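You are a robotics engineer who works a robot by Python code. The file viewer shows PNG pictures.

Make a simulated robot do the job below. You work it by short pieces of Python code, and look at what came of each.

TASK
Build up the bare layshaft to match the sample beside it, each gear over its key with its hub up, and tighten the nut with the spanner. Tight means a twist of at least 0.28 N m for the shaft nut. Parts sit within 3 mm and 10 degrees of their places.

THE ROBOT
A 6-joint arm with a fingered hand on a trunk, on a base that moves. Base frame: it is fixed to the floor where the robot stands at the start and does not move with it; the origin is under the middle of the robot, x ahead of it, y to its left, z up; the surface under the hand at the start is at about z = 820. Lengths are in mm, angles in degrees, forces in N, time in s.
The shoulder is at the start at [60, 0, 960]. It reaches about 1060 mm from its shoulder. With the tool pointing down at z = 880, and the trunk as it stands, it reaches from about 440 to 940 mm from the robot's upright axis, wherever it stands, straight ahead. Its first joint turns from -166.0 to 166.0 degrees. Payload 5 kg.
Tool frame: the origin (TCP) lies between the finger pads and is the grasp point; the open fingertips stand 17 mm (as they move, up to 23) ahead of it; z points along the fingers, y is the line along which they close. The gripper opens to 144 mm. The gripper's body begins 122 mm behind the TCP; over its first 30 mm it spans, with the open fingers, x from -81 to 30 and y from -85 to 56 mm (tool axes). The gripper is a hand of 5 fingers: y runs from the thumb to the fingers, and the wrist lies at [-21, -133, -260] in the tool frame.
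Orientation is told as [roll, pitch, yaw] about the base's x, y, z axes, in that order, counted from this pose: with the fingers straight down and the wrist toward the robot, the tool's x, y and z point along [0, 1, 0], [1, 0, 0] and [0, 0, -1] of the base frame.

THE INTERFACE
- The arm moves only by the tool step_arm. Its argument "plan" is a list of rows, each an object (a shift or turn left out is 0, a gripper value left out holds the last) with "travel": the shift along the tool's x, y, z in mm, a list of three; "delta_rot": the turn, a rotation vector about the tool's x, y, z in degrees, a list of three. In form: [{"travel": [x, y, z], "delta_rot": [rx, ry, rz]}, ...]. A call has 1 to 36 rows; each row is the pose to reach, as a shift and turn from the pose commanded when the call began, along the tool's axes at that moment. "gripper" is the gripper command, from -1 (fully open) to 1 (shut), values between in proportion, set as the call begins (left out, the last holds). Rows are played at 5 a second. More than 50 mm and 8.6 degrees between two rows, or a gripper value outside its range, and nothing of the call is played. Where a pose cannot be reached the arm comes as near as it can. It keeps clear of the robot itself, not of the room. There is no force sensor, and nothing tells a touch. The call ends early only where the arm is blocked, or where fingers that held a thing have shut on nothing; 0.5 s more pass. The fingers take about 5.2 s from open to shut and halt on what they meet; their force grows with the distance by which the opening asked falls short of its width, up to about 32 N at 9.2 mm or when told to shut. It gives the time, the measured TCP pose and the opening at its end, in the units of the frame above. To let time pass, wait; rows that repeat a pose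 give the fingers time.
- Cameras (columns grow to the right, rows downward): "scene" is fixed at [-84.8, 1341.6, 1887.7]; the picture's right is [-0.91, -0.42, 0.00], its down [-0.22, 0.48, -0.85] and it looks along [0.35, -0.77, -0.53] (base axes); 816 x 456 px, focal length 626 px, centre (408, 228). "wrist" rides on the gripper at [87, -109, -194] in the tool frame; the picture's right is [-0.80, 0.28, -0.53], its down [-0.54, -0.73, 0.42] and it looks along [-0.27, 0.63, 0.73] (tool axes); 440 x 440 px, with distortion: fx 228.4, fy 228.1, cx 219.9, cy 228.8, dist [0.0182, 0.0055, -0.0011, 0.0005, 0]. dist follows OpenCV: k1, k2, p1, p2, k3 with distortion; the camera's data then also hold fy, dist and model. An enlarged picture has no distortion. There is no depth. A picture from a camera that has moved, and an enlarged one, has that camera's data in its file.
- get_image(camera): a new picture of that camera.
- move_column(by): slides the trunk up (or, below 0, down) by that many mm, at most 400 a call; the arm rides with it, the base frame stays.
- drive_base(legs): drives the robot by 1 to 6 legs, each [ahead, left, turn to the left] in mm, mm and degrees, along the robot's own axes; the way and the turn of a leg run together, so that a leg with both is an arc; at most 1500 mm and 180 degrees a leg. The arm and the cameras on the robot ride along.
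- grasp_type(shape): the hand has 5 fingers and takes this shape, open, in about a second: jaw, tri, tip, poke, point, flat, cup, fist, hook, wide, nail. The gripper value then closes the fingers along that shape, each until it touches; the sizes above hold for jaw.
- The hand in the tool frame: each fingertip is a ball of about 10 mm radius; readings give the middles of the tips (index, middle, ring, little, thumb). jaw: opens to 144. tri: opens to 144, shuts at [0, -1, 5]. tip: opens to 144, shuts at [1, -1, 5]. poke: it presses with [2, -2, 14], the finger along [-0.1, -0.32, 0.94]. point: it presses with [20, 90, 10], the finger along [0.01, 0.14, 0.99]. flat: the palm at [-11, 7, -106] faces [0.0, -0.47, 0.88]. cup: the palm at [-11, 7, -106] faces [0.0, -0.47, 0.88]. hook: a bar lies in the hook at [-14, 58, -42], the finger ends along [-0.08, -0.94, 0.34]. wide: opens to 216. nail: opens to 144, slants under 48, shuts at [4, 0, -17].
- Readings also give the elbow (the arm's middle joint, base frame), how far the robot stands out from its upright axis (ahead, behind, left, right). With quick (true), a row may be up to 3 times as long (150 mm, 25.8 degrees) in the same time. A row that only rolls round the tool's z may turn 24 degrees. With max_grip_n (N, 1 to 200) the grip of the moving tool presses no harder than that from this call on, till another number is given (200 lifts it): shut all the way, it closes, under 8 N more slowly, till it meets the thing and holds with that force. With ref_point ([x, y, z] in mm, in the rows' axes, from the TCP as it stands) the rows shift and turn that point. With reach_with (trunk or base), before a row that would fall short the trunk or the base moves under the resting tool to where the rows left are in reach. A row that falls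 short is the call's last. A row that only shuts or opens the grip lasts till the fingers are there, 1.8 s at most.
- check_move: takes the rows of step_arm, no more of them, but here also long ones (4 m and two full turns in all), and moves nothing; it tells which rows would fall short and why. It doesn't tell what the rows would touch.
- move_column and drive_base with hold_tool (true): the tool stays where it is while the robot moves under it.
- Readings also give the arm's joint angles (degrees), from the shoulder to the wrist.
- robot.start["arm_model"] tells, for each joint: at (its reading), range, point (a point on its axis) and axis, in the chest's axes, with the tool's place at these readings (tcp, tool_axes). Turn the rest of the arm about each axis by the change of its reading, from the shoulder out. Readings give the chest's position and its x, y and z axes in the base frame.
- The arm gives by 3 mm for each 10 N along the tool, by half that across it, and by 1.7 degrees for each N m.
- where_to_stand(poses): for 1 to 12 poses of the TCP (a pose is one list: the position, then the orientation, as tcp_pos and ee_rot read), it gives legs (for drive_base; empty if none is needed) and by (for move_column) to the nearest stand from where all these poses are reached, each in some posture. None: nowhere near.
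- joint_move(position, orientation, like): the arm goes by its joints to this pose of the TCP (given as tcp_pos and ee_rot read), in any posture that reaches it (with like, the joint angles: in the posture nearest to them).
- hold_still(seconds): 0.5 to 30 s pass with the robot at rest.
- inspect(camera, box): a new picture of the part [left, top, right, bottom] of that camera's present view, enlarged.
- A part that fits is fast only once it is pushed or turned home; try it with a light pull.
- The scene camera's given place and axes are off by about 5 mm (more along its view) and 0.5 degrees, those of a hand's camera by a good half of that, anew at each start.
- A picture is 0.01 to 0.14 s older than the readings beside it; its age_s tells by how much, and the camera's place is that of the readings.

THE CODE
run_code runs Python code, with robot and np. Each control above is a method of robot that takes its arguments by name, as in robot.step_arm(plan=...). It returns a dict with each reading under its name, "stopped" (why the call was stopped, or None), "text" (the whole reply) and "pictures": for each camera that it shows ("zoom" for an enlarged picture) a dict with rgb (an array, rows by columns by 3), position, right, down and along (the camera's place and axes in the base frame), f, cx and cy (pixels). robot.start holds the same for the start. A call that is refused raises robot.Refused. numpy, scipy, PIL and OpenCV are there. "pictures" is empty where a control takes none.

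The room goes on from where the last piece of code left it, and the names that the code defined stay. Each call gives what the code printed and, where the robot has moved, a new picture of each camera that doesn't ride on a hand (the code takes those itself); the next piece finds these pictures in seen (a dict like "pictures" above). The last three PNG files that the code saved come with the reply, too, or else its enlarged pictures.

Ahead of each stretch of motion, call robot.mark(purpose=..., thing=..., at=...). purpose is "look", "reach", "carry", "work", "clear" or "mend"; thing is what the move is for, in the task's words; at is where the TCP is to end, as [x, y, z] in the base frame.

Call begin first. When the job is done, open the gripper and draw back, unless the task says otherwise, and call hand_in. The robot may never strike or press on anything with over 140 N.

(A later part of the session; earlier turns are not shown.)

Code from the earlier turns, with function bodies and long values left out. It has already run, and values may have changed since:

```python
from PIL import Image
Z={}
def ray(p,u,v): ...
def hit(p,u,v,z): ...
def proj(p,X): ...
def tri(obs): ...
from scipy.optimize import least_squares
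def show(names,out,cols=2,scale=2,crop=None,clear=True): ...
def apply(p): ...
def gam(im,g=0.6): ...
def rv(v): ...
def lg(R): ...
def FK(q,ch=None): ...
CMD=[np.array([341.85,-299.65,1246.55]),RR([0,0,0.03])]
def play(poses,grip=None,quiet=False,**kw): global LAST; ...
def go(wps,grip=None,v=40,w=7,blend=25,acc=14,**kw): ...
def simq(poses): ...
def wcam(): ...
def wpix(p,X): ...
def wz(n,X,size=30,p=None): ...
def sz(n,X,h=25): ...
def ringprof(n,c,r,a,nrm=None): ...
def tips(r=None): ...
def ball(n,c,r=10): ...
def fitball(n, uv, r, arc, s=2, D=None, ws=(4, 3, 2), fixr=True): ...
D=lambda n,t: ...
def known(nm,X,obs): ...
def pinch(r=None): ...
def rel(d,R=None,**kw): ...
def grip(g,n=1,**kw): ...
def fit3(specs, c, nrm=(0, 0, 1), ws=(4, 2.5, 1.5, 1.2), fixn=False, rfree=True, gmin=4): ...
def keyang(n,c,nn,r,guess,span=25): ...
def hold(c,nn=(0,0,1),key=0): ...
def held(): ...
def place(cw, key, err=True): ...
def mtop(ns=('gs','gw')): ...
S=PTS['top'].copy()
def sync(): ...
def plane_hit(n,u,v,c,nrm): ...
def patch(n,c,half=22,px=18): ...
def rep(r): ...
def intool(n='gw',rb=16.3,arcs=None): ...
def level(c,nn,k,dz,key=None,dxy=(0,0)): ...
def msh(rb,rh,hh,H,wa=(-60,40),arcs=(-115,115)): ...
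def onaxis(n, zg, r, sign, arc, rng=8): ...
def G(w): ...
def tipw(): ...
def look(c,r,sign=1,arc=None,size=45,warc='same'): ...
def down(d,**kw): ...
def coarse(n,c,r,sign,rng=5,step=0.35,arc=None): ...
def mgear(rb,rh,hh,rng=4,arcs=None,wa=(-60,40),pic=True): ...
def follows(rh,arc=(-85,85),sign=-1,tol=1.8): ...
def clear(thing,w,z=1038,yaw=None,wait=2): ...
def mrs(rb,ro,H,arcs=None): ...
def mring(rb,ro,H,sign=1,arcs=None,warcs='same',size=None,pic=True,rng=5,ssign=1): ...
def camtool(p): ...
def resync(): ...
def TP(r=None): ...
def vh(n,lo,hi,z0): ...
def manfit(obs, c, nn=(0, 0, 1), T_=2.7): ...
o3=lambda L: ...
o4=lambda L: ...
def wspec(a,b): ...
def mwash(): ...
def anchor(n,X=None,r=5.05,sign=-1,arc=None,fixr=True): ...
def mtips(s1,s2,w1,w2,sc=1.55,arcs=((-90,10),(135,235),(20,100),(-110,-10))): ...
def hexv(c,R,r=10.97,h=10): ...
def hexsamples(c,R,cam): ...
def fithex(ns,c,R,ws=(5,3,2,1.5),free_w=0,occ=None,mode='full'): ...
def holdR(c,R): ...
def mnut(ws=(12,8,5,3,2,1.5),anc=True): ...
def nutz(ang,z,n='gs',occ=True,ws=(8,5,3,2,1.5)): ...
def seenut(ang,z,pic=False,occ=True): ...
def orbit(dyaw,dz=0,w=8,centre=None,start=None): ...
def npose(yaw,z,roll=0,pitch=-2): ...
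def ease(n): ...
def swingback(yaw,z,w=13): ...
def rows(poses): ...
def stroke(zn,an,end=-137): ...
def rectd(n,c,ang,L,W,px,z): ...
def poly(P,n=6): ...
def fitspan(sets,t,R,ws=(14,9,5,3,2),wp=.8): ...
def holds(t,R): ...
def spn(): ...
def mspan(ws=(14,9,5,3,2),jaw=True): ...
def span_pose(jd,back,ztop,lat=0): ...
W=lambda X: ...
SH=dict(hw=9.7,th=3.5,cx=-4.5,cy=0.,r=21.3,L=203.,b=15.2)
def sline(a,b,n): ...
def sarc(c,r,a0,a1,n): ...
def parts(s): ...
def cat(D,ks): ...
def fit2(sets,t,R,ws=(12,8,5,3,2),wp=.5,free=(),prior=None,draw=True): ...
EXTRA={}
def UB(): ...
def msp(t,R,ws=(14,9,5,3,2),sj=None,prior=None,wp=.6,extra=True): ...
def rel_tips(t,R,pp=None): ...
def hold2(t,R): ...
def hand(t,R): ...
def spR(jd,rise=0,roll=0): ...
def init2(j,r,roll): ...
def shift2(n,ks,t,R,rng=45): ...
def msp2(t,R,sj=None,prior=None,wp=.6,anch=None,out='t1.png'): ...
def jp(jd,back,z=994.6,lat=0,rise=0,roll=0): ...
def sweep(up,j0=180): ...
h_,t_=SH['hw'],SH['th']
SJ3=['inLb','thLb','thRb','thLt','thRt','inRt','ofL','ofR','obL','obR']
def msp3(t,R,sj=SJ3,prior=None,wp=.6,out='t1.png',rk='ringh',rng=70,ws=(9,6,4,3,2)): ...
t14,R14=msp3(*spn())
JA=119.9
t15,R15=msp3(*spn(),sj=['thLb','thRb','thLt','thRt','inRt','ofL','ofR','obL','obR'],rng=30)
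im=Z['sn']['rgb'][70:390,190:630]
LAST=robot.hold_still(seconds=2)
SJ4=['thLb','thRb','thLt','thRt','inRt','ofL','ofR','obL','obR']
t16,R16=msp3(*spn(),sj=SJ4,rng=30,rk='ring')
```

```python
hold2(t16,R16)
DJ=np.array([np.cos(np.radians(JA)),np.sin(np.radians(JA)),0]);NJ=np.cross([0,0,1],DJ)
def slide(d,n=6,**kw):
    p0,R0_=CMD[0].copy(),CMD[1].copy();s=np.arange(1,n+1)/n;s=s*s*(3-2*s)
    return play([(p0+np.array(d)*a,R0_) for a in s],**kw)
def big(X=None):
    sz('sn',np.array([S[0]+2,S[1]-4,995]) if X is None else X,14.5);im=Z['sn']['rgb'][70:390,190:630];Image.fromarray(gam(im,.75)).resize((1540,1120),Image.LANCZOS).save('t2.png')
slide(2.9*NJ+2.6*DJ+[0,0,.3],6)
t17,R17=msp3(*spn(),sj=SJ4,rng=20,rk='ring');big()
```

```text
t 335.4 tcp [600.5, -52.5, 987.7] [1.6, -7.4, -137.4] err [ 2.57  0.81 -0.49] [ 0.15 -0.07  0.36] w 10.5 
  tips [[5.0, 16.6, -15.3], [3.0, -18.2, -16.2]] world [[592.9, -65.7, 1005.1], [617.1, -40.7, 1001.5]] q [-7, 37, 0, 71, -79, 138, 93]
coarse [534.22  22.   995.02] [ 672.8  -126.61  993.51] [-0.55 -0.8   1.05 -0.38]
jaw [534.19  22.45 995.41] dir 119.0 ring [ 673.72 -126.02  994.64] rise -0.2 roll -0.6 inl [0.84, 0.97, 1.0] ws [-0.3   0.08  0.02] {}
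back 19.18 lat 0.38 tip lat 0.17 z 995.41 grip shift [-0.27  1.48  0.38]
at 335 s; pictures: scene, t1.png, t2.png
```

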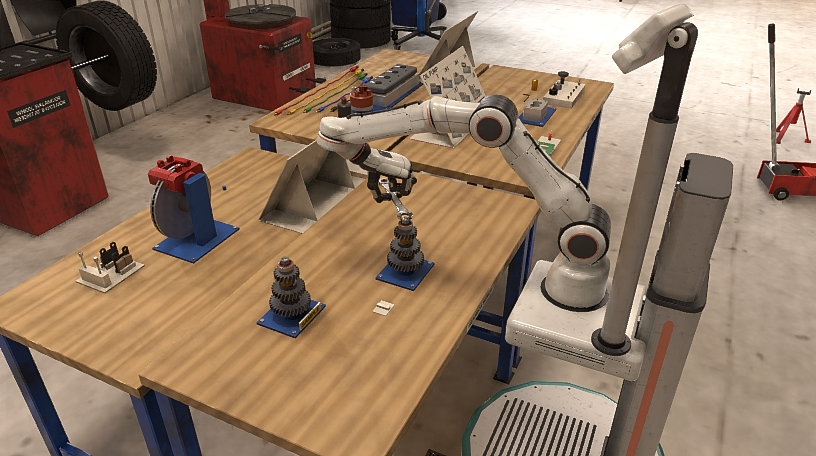

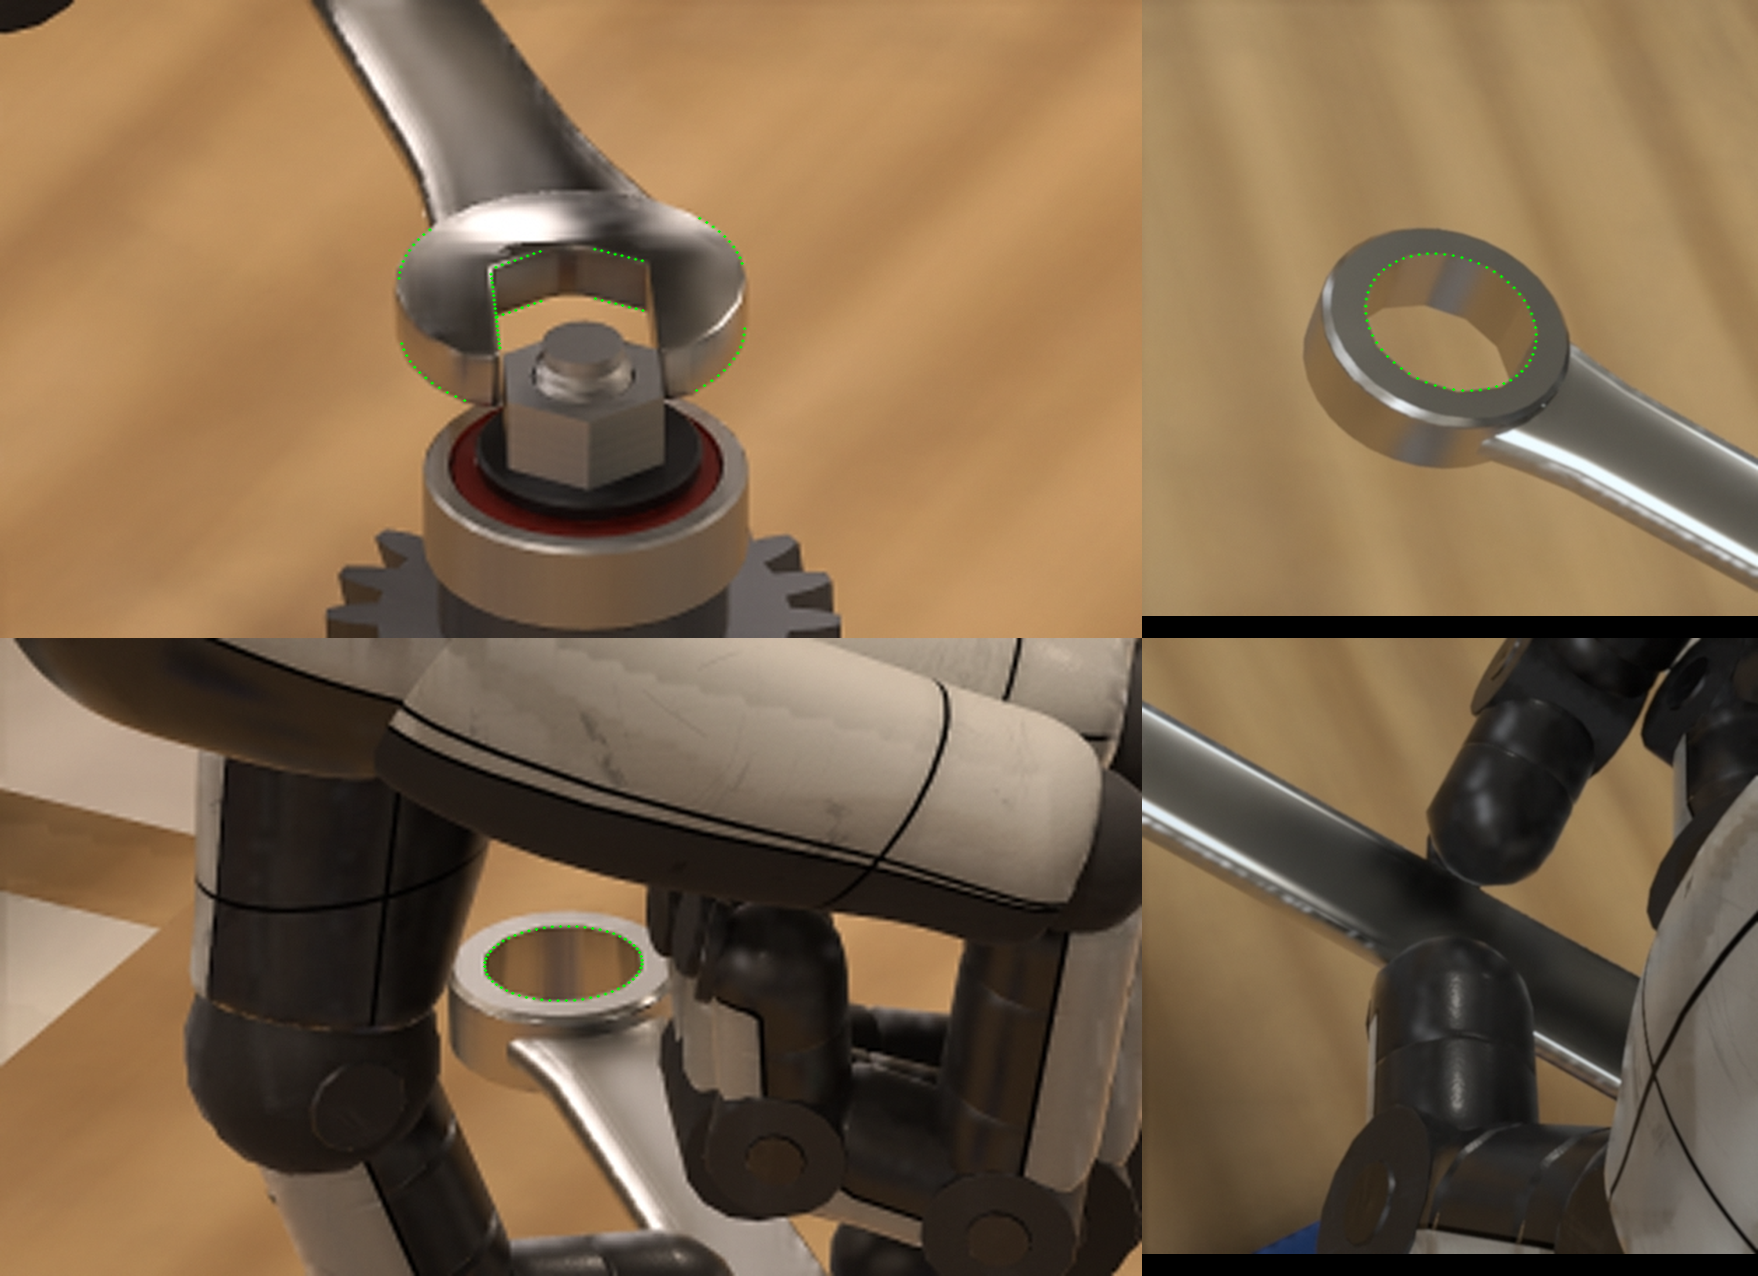

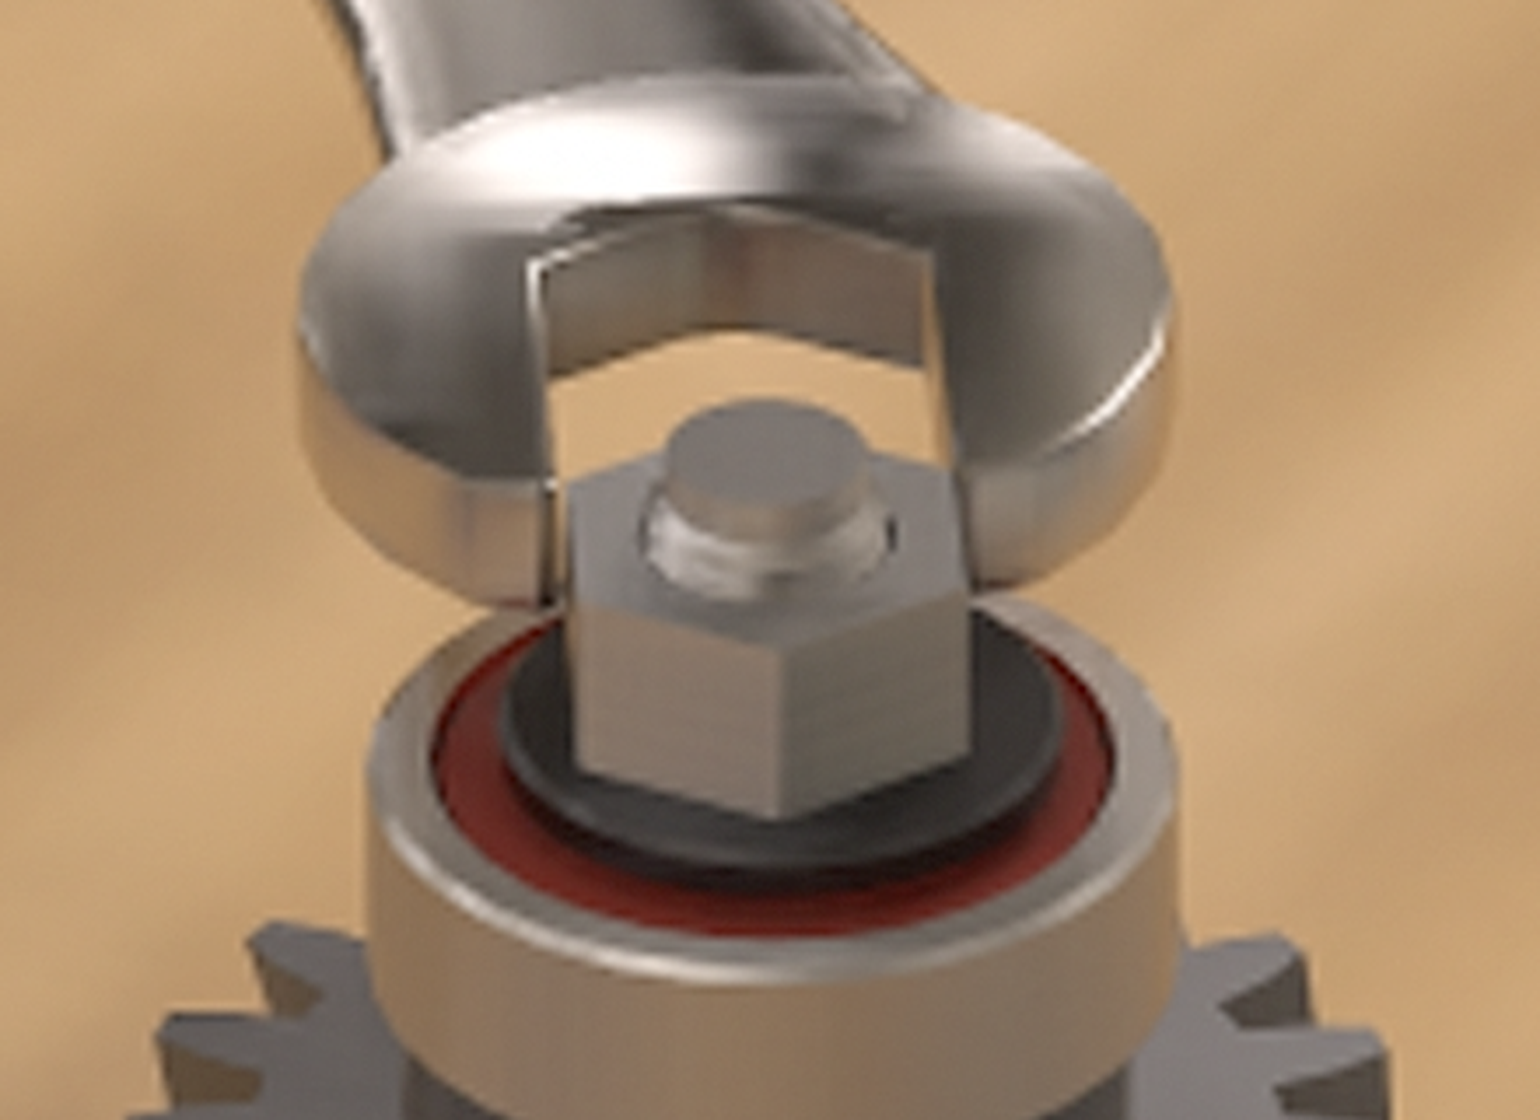

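```python
hold2(t17,R17)
slide(3.5*DJ,5)
t18,R18=msp3(*spn(),sj=SJ4,rng=20,rk='ring');big()
```

```text
t 336.5 tcp [598.1, -50.8, 986.9] [1.7, -7.4, -137.5] err [ 1.92 -0.52 -1.29] [ 0.07 -0.14  0.27] w 10.5 
  tips [[5.1, 15.7, -14.5], [3.1, -17.8, -16.8]] world [[591.2, -63.5, 1003.4], [614.5, -39.3, 1001.4]] q [-7, 37, 0, 72, -79, 138, 93]
coarse [532.77  24.39 994.92] [ 673.47 -123.7   995.49] [ 0.52  0.83 -0.81  0.18]
jaw [532.9   24.16 994.62] dir 119.5 ring [ 673.58 -123.23  995.03] rise 0.1 roll -1.7 inl [0.83, 0.88, 0.35] ws [-0.26 -0.66  0.24] {}
back 17.06 lat 0.64 tip lat 0.54 z 994.62 grip shift [ 1.03 -0.78 -0.2 ]
at 337 s; pictures: scene, t1.png, t2.png
```

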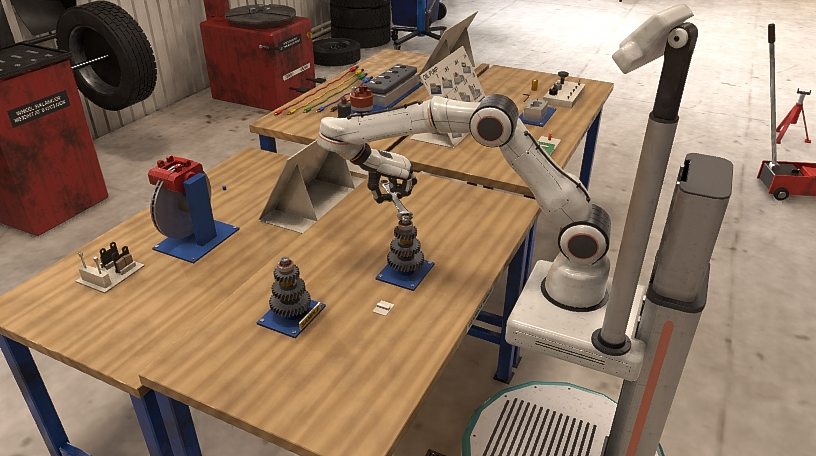

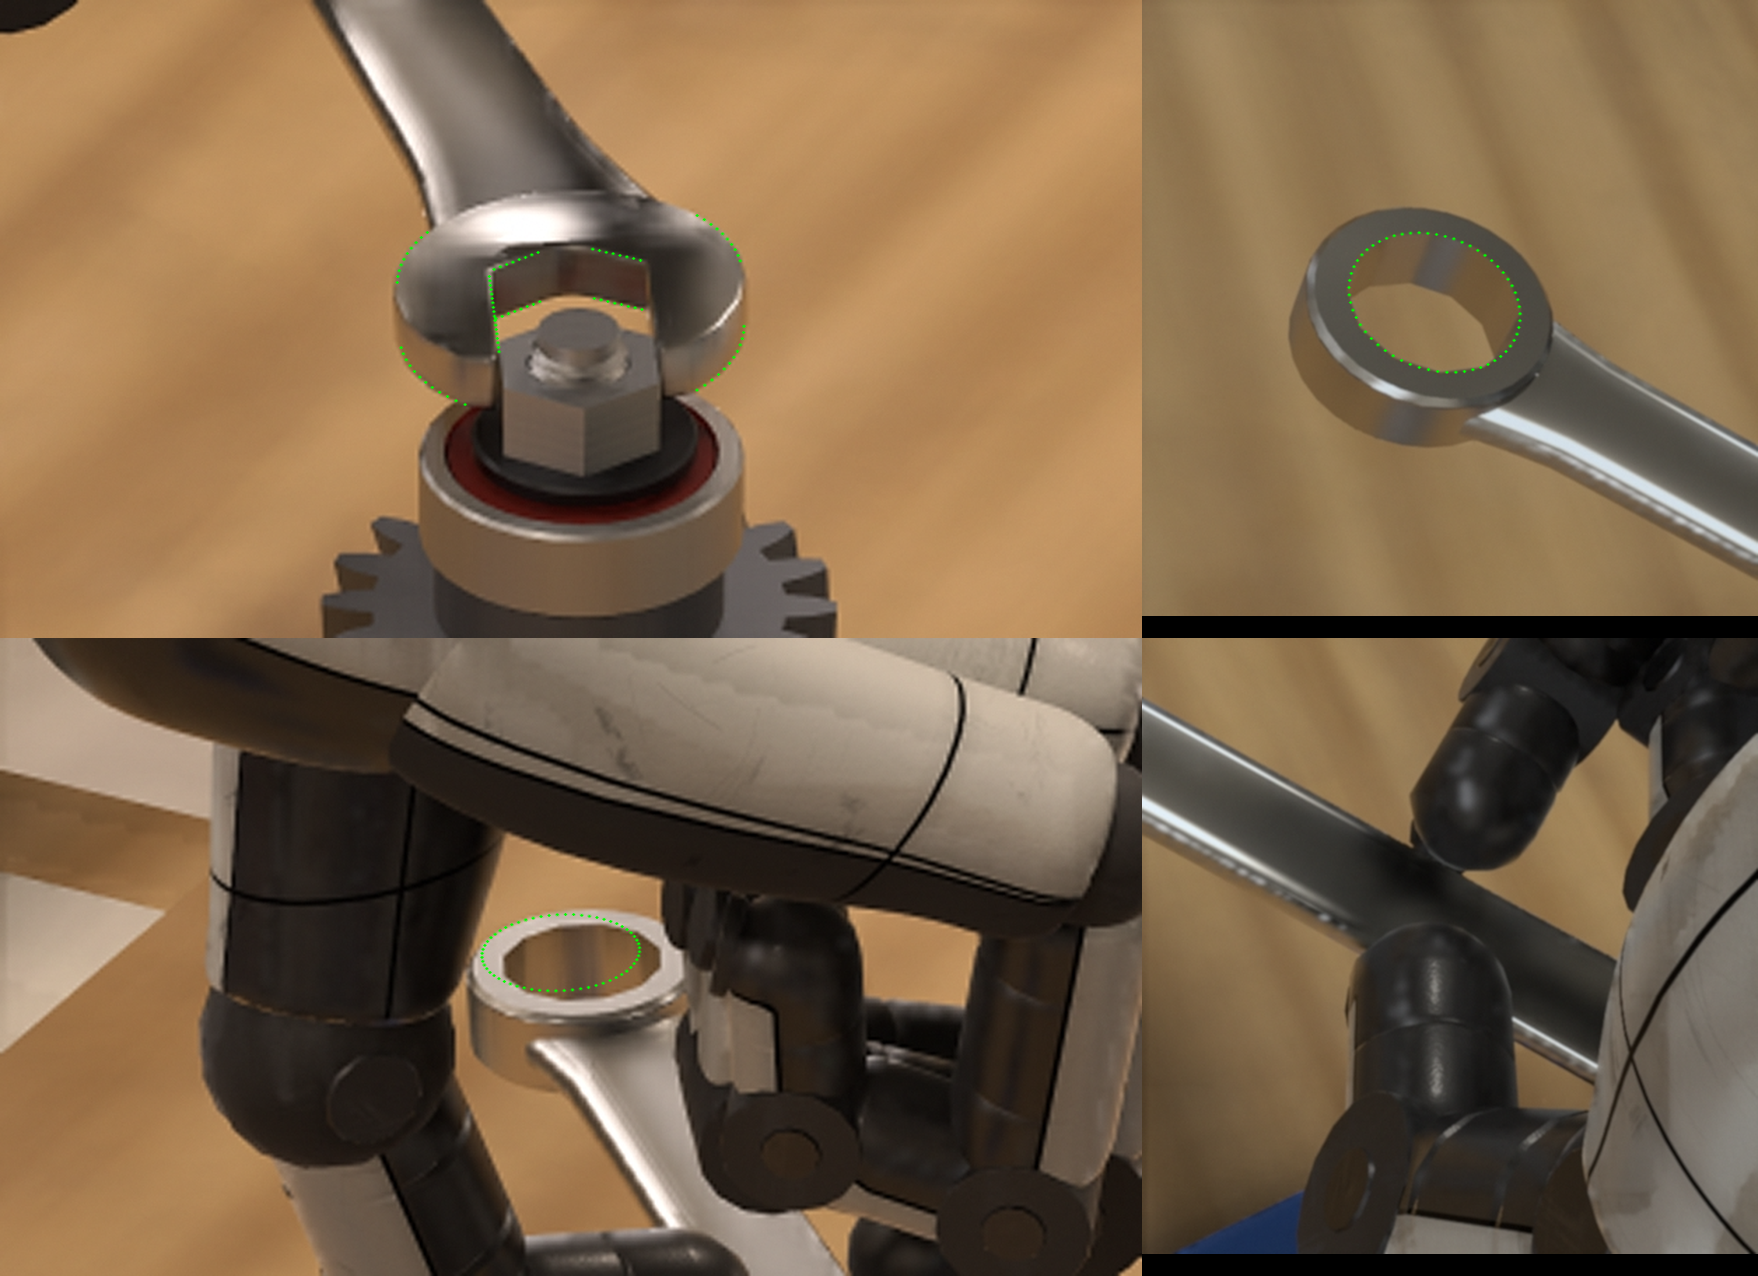

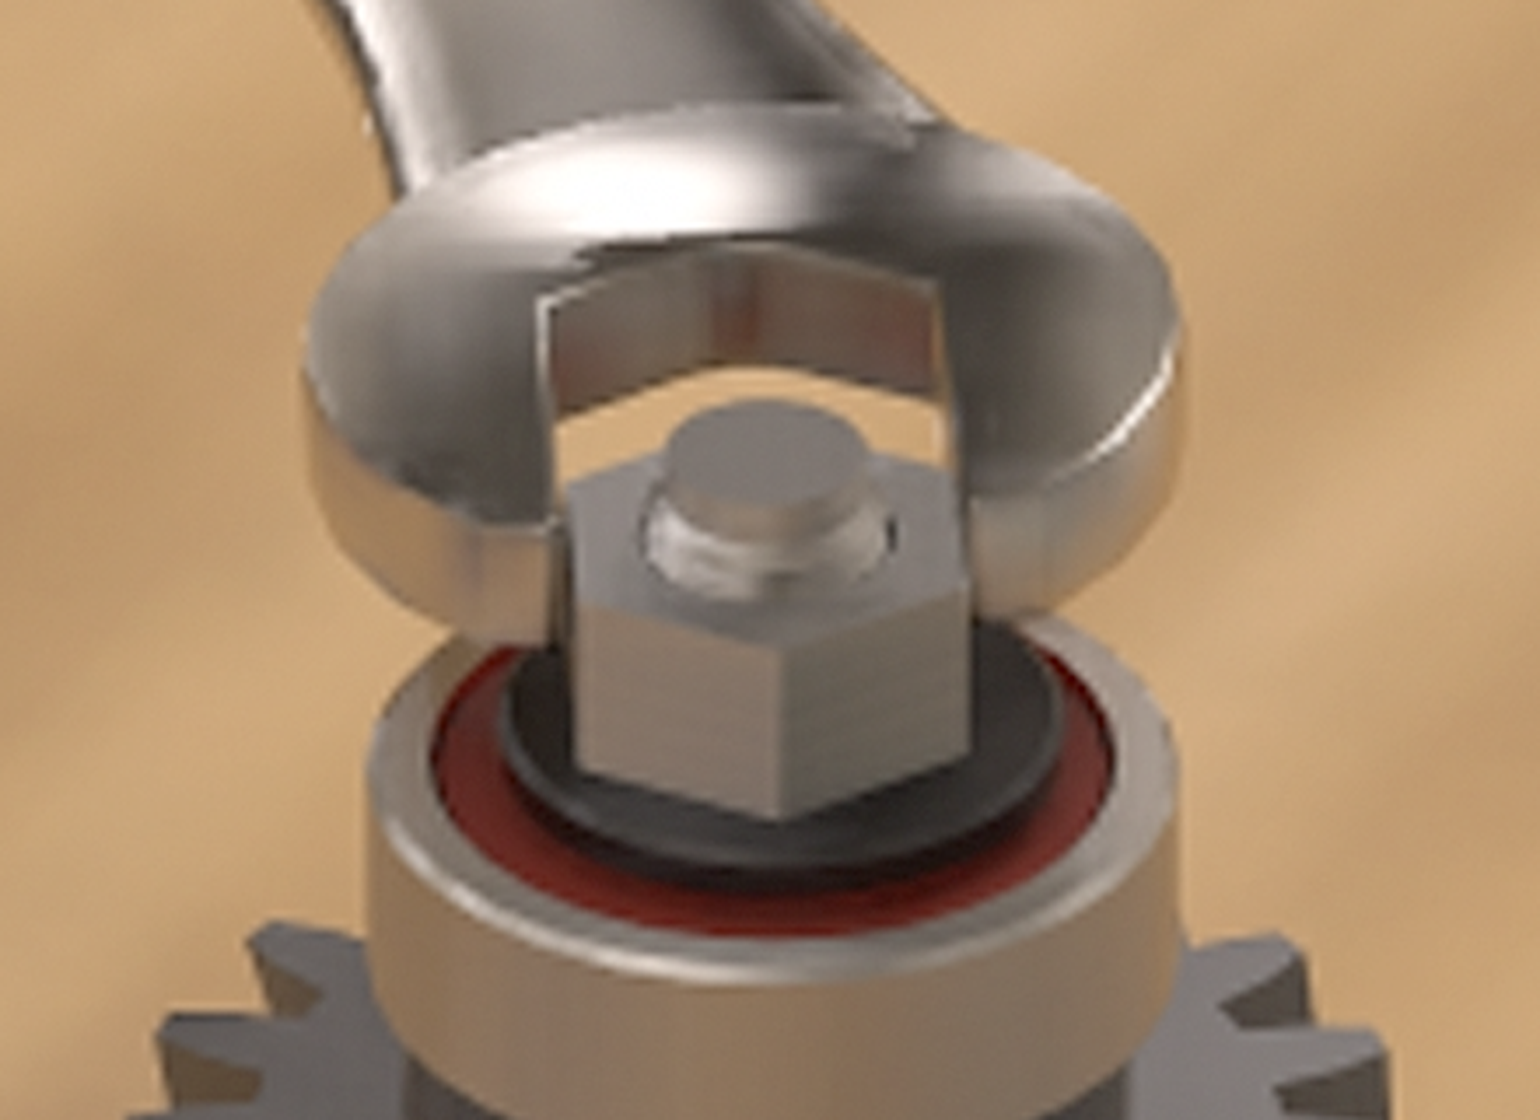

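```python
slide(10*DJ,9)
SJ5=['thLt','thRt','ofL','ofR','obL','obR','back']
EXTRA['back']=sarc([SH['cx'],SH['cy'],SH['th']],SH['r'],135,225,16)
def msp4(t,R,sj=SJ5,out='t1.png',rk='ring',rng=25,ws=(7,5,3,2),prior=None):
    rg=t+R@(UB()*SH['L']+[0,0,6]);g=t+R@UB()*102;u=R@UB();roll=np.degrees(np.arcsin(np.cross(R[:,2],u)[2]))
    sz('sj',t,14.5);sz('sr',rg,14.5);wz('wr',rg,40);wz('wh',g,45)
    if rk: Xr,e=tri([(n,*(2*(proj(Z[n],rg)+shift2(n,[k_],t,R,rng)))) for n,k_ in(('sr',rk),('wr','ring'))])
    else: Xr=hit(Z['wr'],*(proj(Z['wr'],rg)+shift2('wr',['ring'],t,R,rng)),rg[2])
    Xr=Xr-6*R[:,2]
    o2,d2=ray(Z['sj'],*(proj(Z['sj'],t)+shift2('sj',sj,t,R,min(rng,20))));j=o2+d2*((t-o2)@d2)
    t0,R0=init2(j,Xr,roll)
    o=fit2([('sj',sj),('wr',['ring'])]+([('sr',[rk])] if rk else []),t0,R0,ws=ws,wp=1.2,prior=prior or (lambda t_,R_:(t_+R_@UB()*102-g)*.15))
    show(['sj','wr','sr','wh'],out,2,1.2);t,R=o[:2]
    d=R[:,0];print('back %.2f lat %.2f z %.2f'%(-(t-S)[:2]@d[:2],(t-S)[:2]@R[:2,1],t[2]),'grip shift',(t+R@UB()*102-g)@CMD[1]);return t,R
t19,R19=msp4(*spn());big()
```

```text
t 338.5 tcp [593.8, -42.2, 986.4] [1.7, -7.4, -137.5] err [ 2.6  -0.59 -1.79] [ 0.07 -0.14  0.27] w 10.5 
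  tips [[5.1, 15.7, -14.5], [3.1, -17.8, -16.8]] world [[586.9, -54.9, 1002.9], [610.2, -30.7, 1000.9]] q [-8, 36, 0, 72, -78, 138, 94]
jaw [527.85  34.05 995.7 ] dir 118.7 ring [ 666.61 -115.13  992.97] rise -0.8 roll -2.3 inl [0.72, 0.88, 1.0] ws [ 1.28 -0.53  0.12] {}
back 5.98 lat -0.04 z 995.70 grip shift [0.33 0.21 0.73]
at 339 s; pictures: scene, t1.png, t2.png
```

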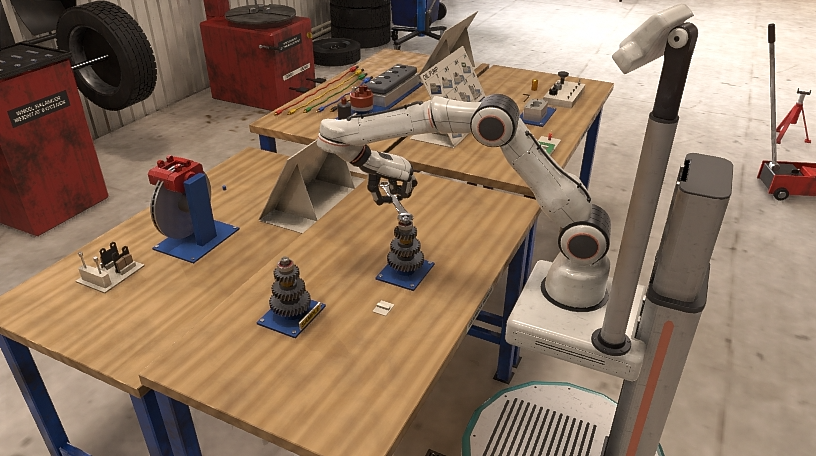

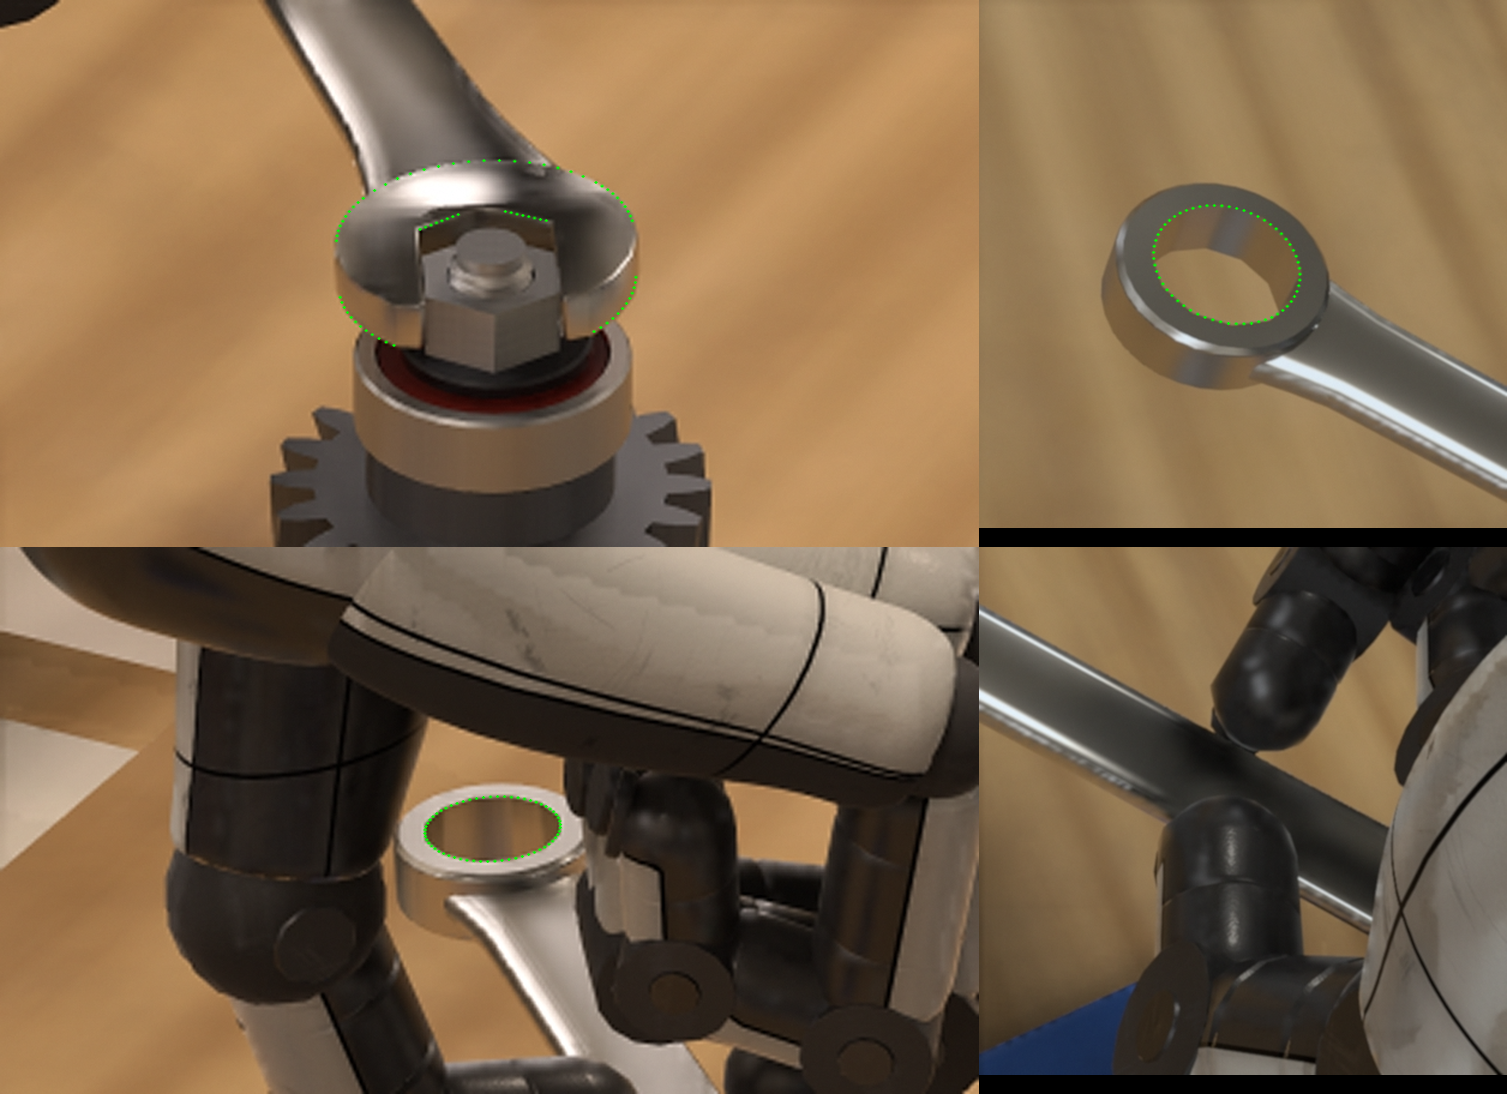

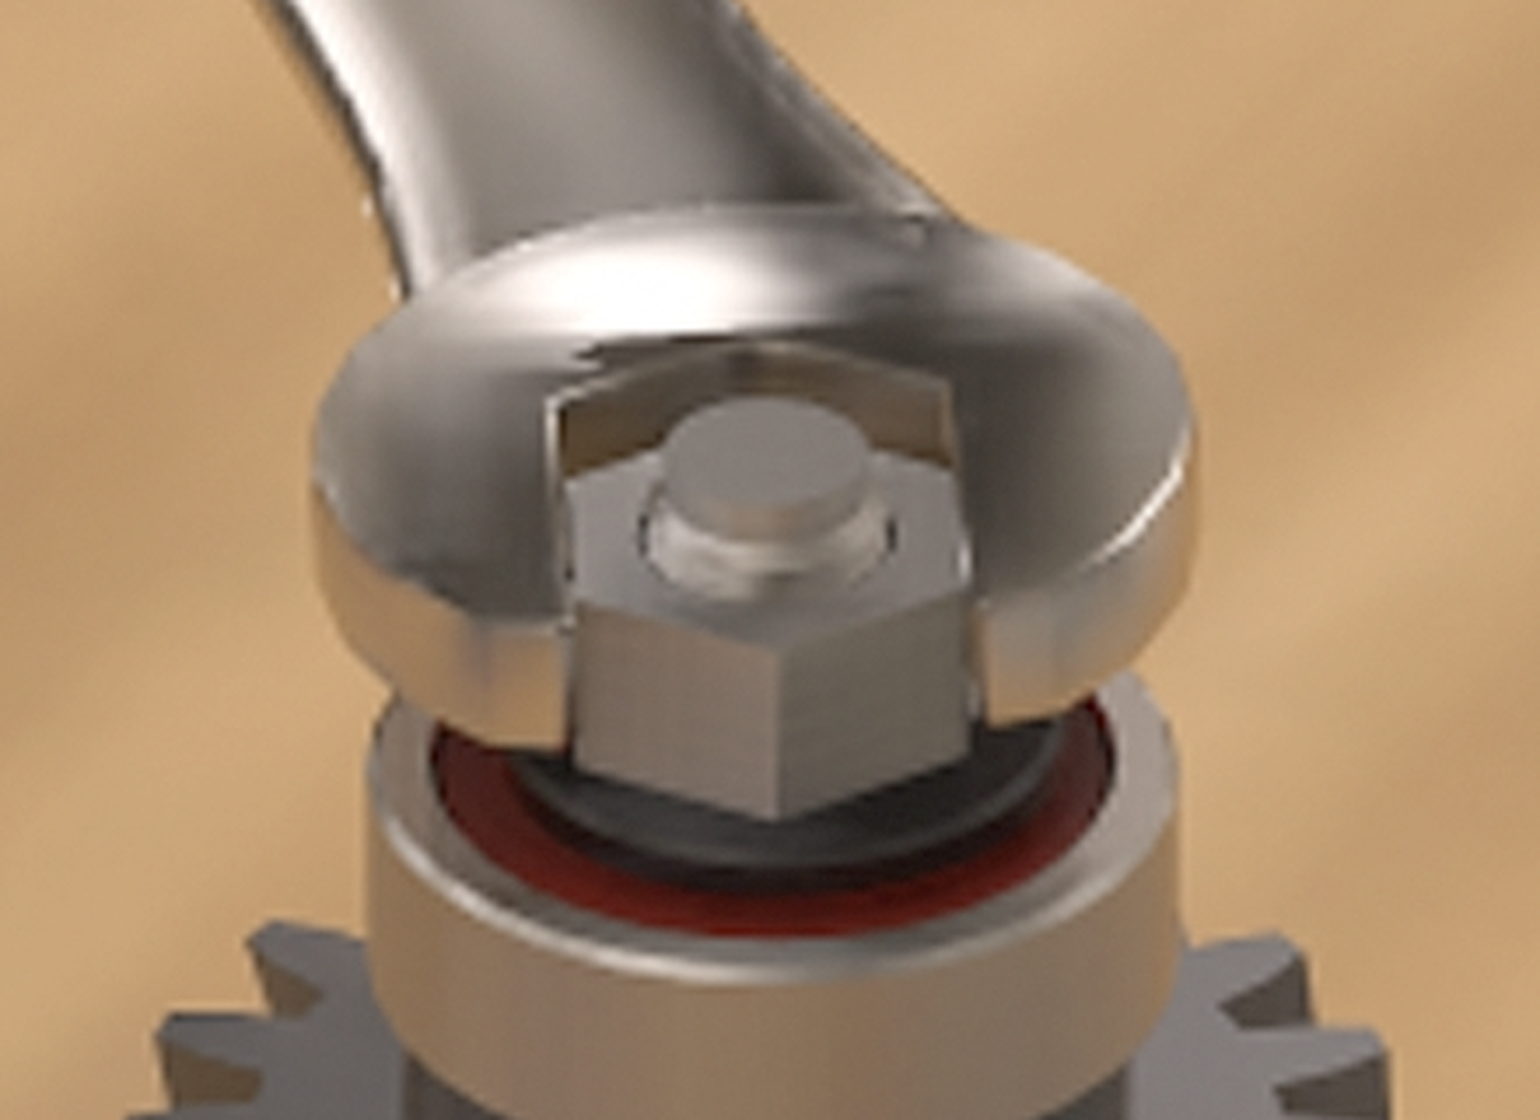

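```python
def pin(n):
    r=robot.inspect(camera='wrist',box=[float(x) for x in PB]);Z[n]=apply(r['pictures']['zoom']);return Z[n]
uv,_=wpix(wcam(),t19+R19@UB()*103+[0,0,5]);PB=np.r_[uv-32,uv+32].round(0);pin('pa')
hold2(t19,R19)
tt=t19+4.9*DJ+[0,0,-.3];Rt=rv(R19@UB()*2)@R19;p1,R1=hand(tt,Rt)
p0,R0_=CMD[0].copy(),CMD[1].copy();dr=lg(R1@R0_.T)
play([(p0+(p1-p0)*s,rv(dr*s)@R0_) for s in (.12,.38,.68,.9,1)])
t20,R20=msp4(*spn());big();pin('pb');show(['pa','pb'],'t3.png',2,2)
```

```text
t 339.8 tcp [590.0, -38.9, 987.5] [1.9, -5.5, -137.3] err [ 1.09 -1.69 -0.21] [-0.16 -0.21  0.51] w 10.5 
  tips [[5.1, 15.7, -14.5], [3.1, -17.8, -16.8]] world [[582.7, -51.9, 1003.6], [605.9, -27.7, 1002.6]] q [-8, 34, 0, 75, -74, 134, 97]
jaw [525.43  38.48 995.88] dir 118.4 ring [ 663.37 -111.39  990.8 ] rise -1.4 roll -0.4 inl [0.8, 0.88, 1.0] ws [ 0.21 -0.92  0.29] {}
back 0.93 lat -0.04 z 995.88 grip shift [-0.16  0.34  0.73]
at 340 s; pictures: scene, t1.png, t2.png, t3.png
```

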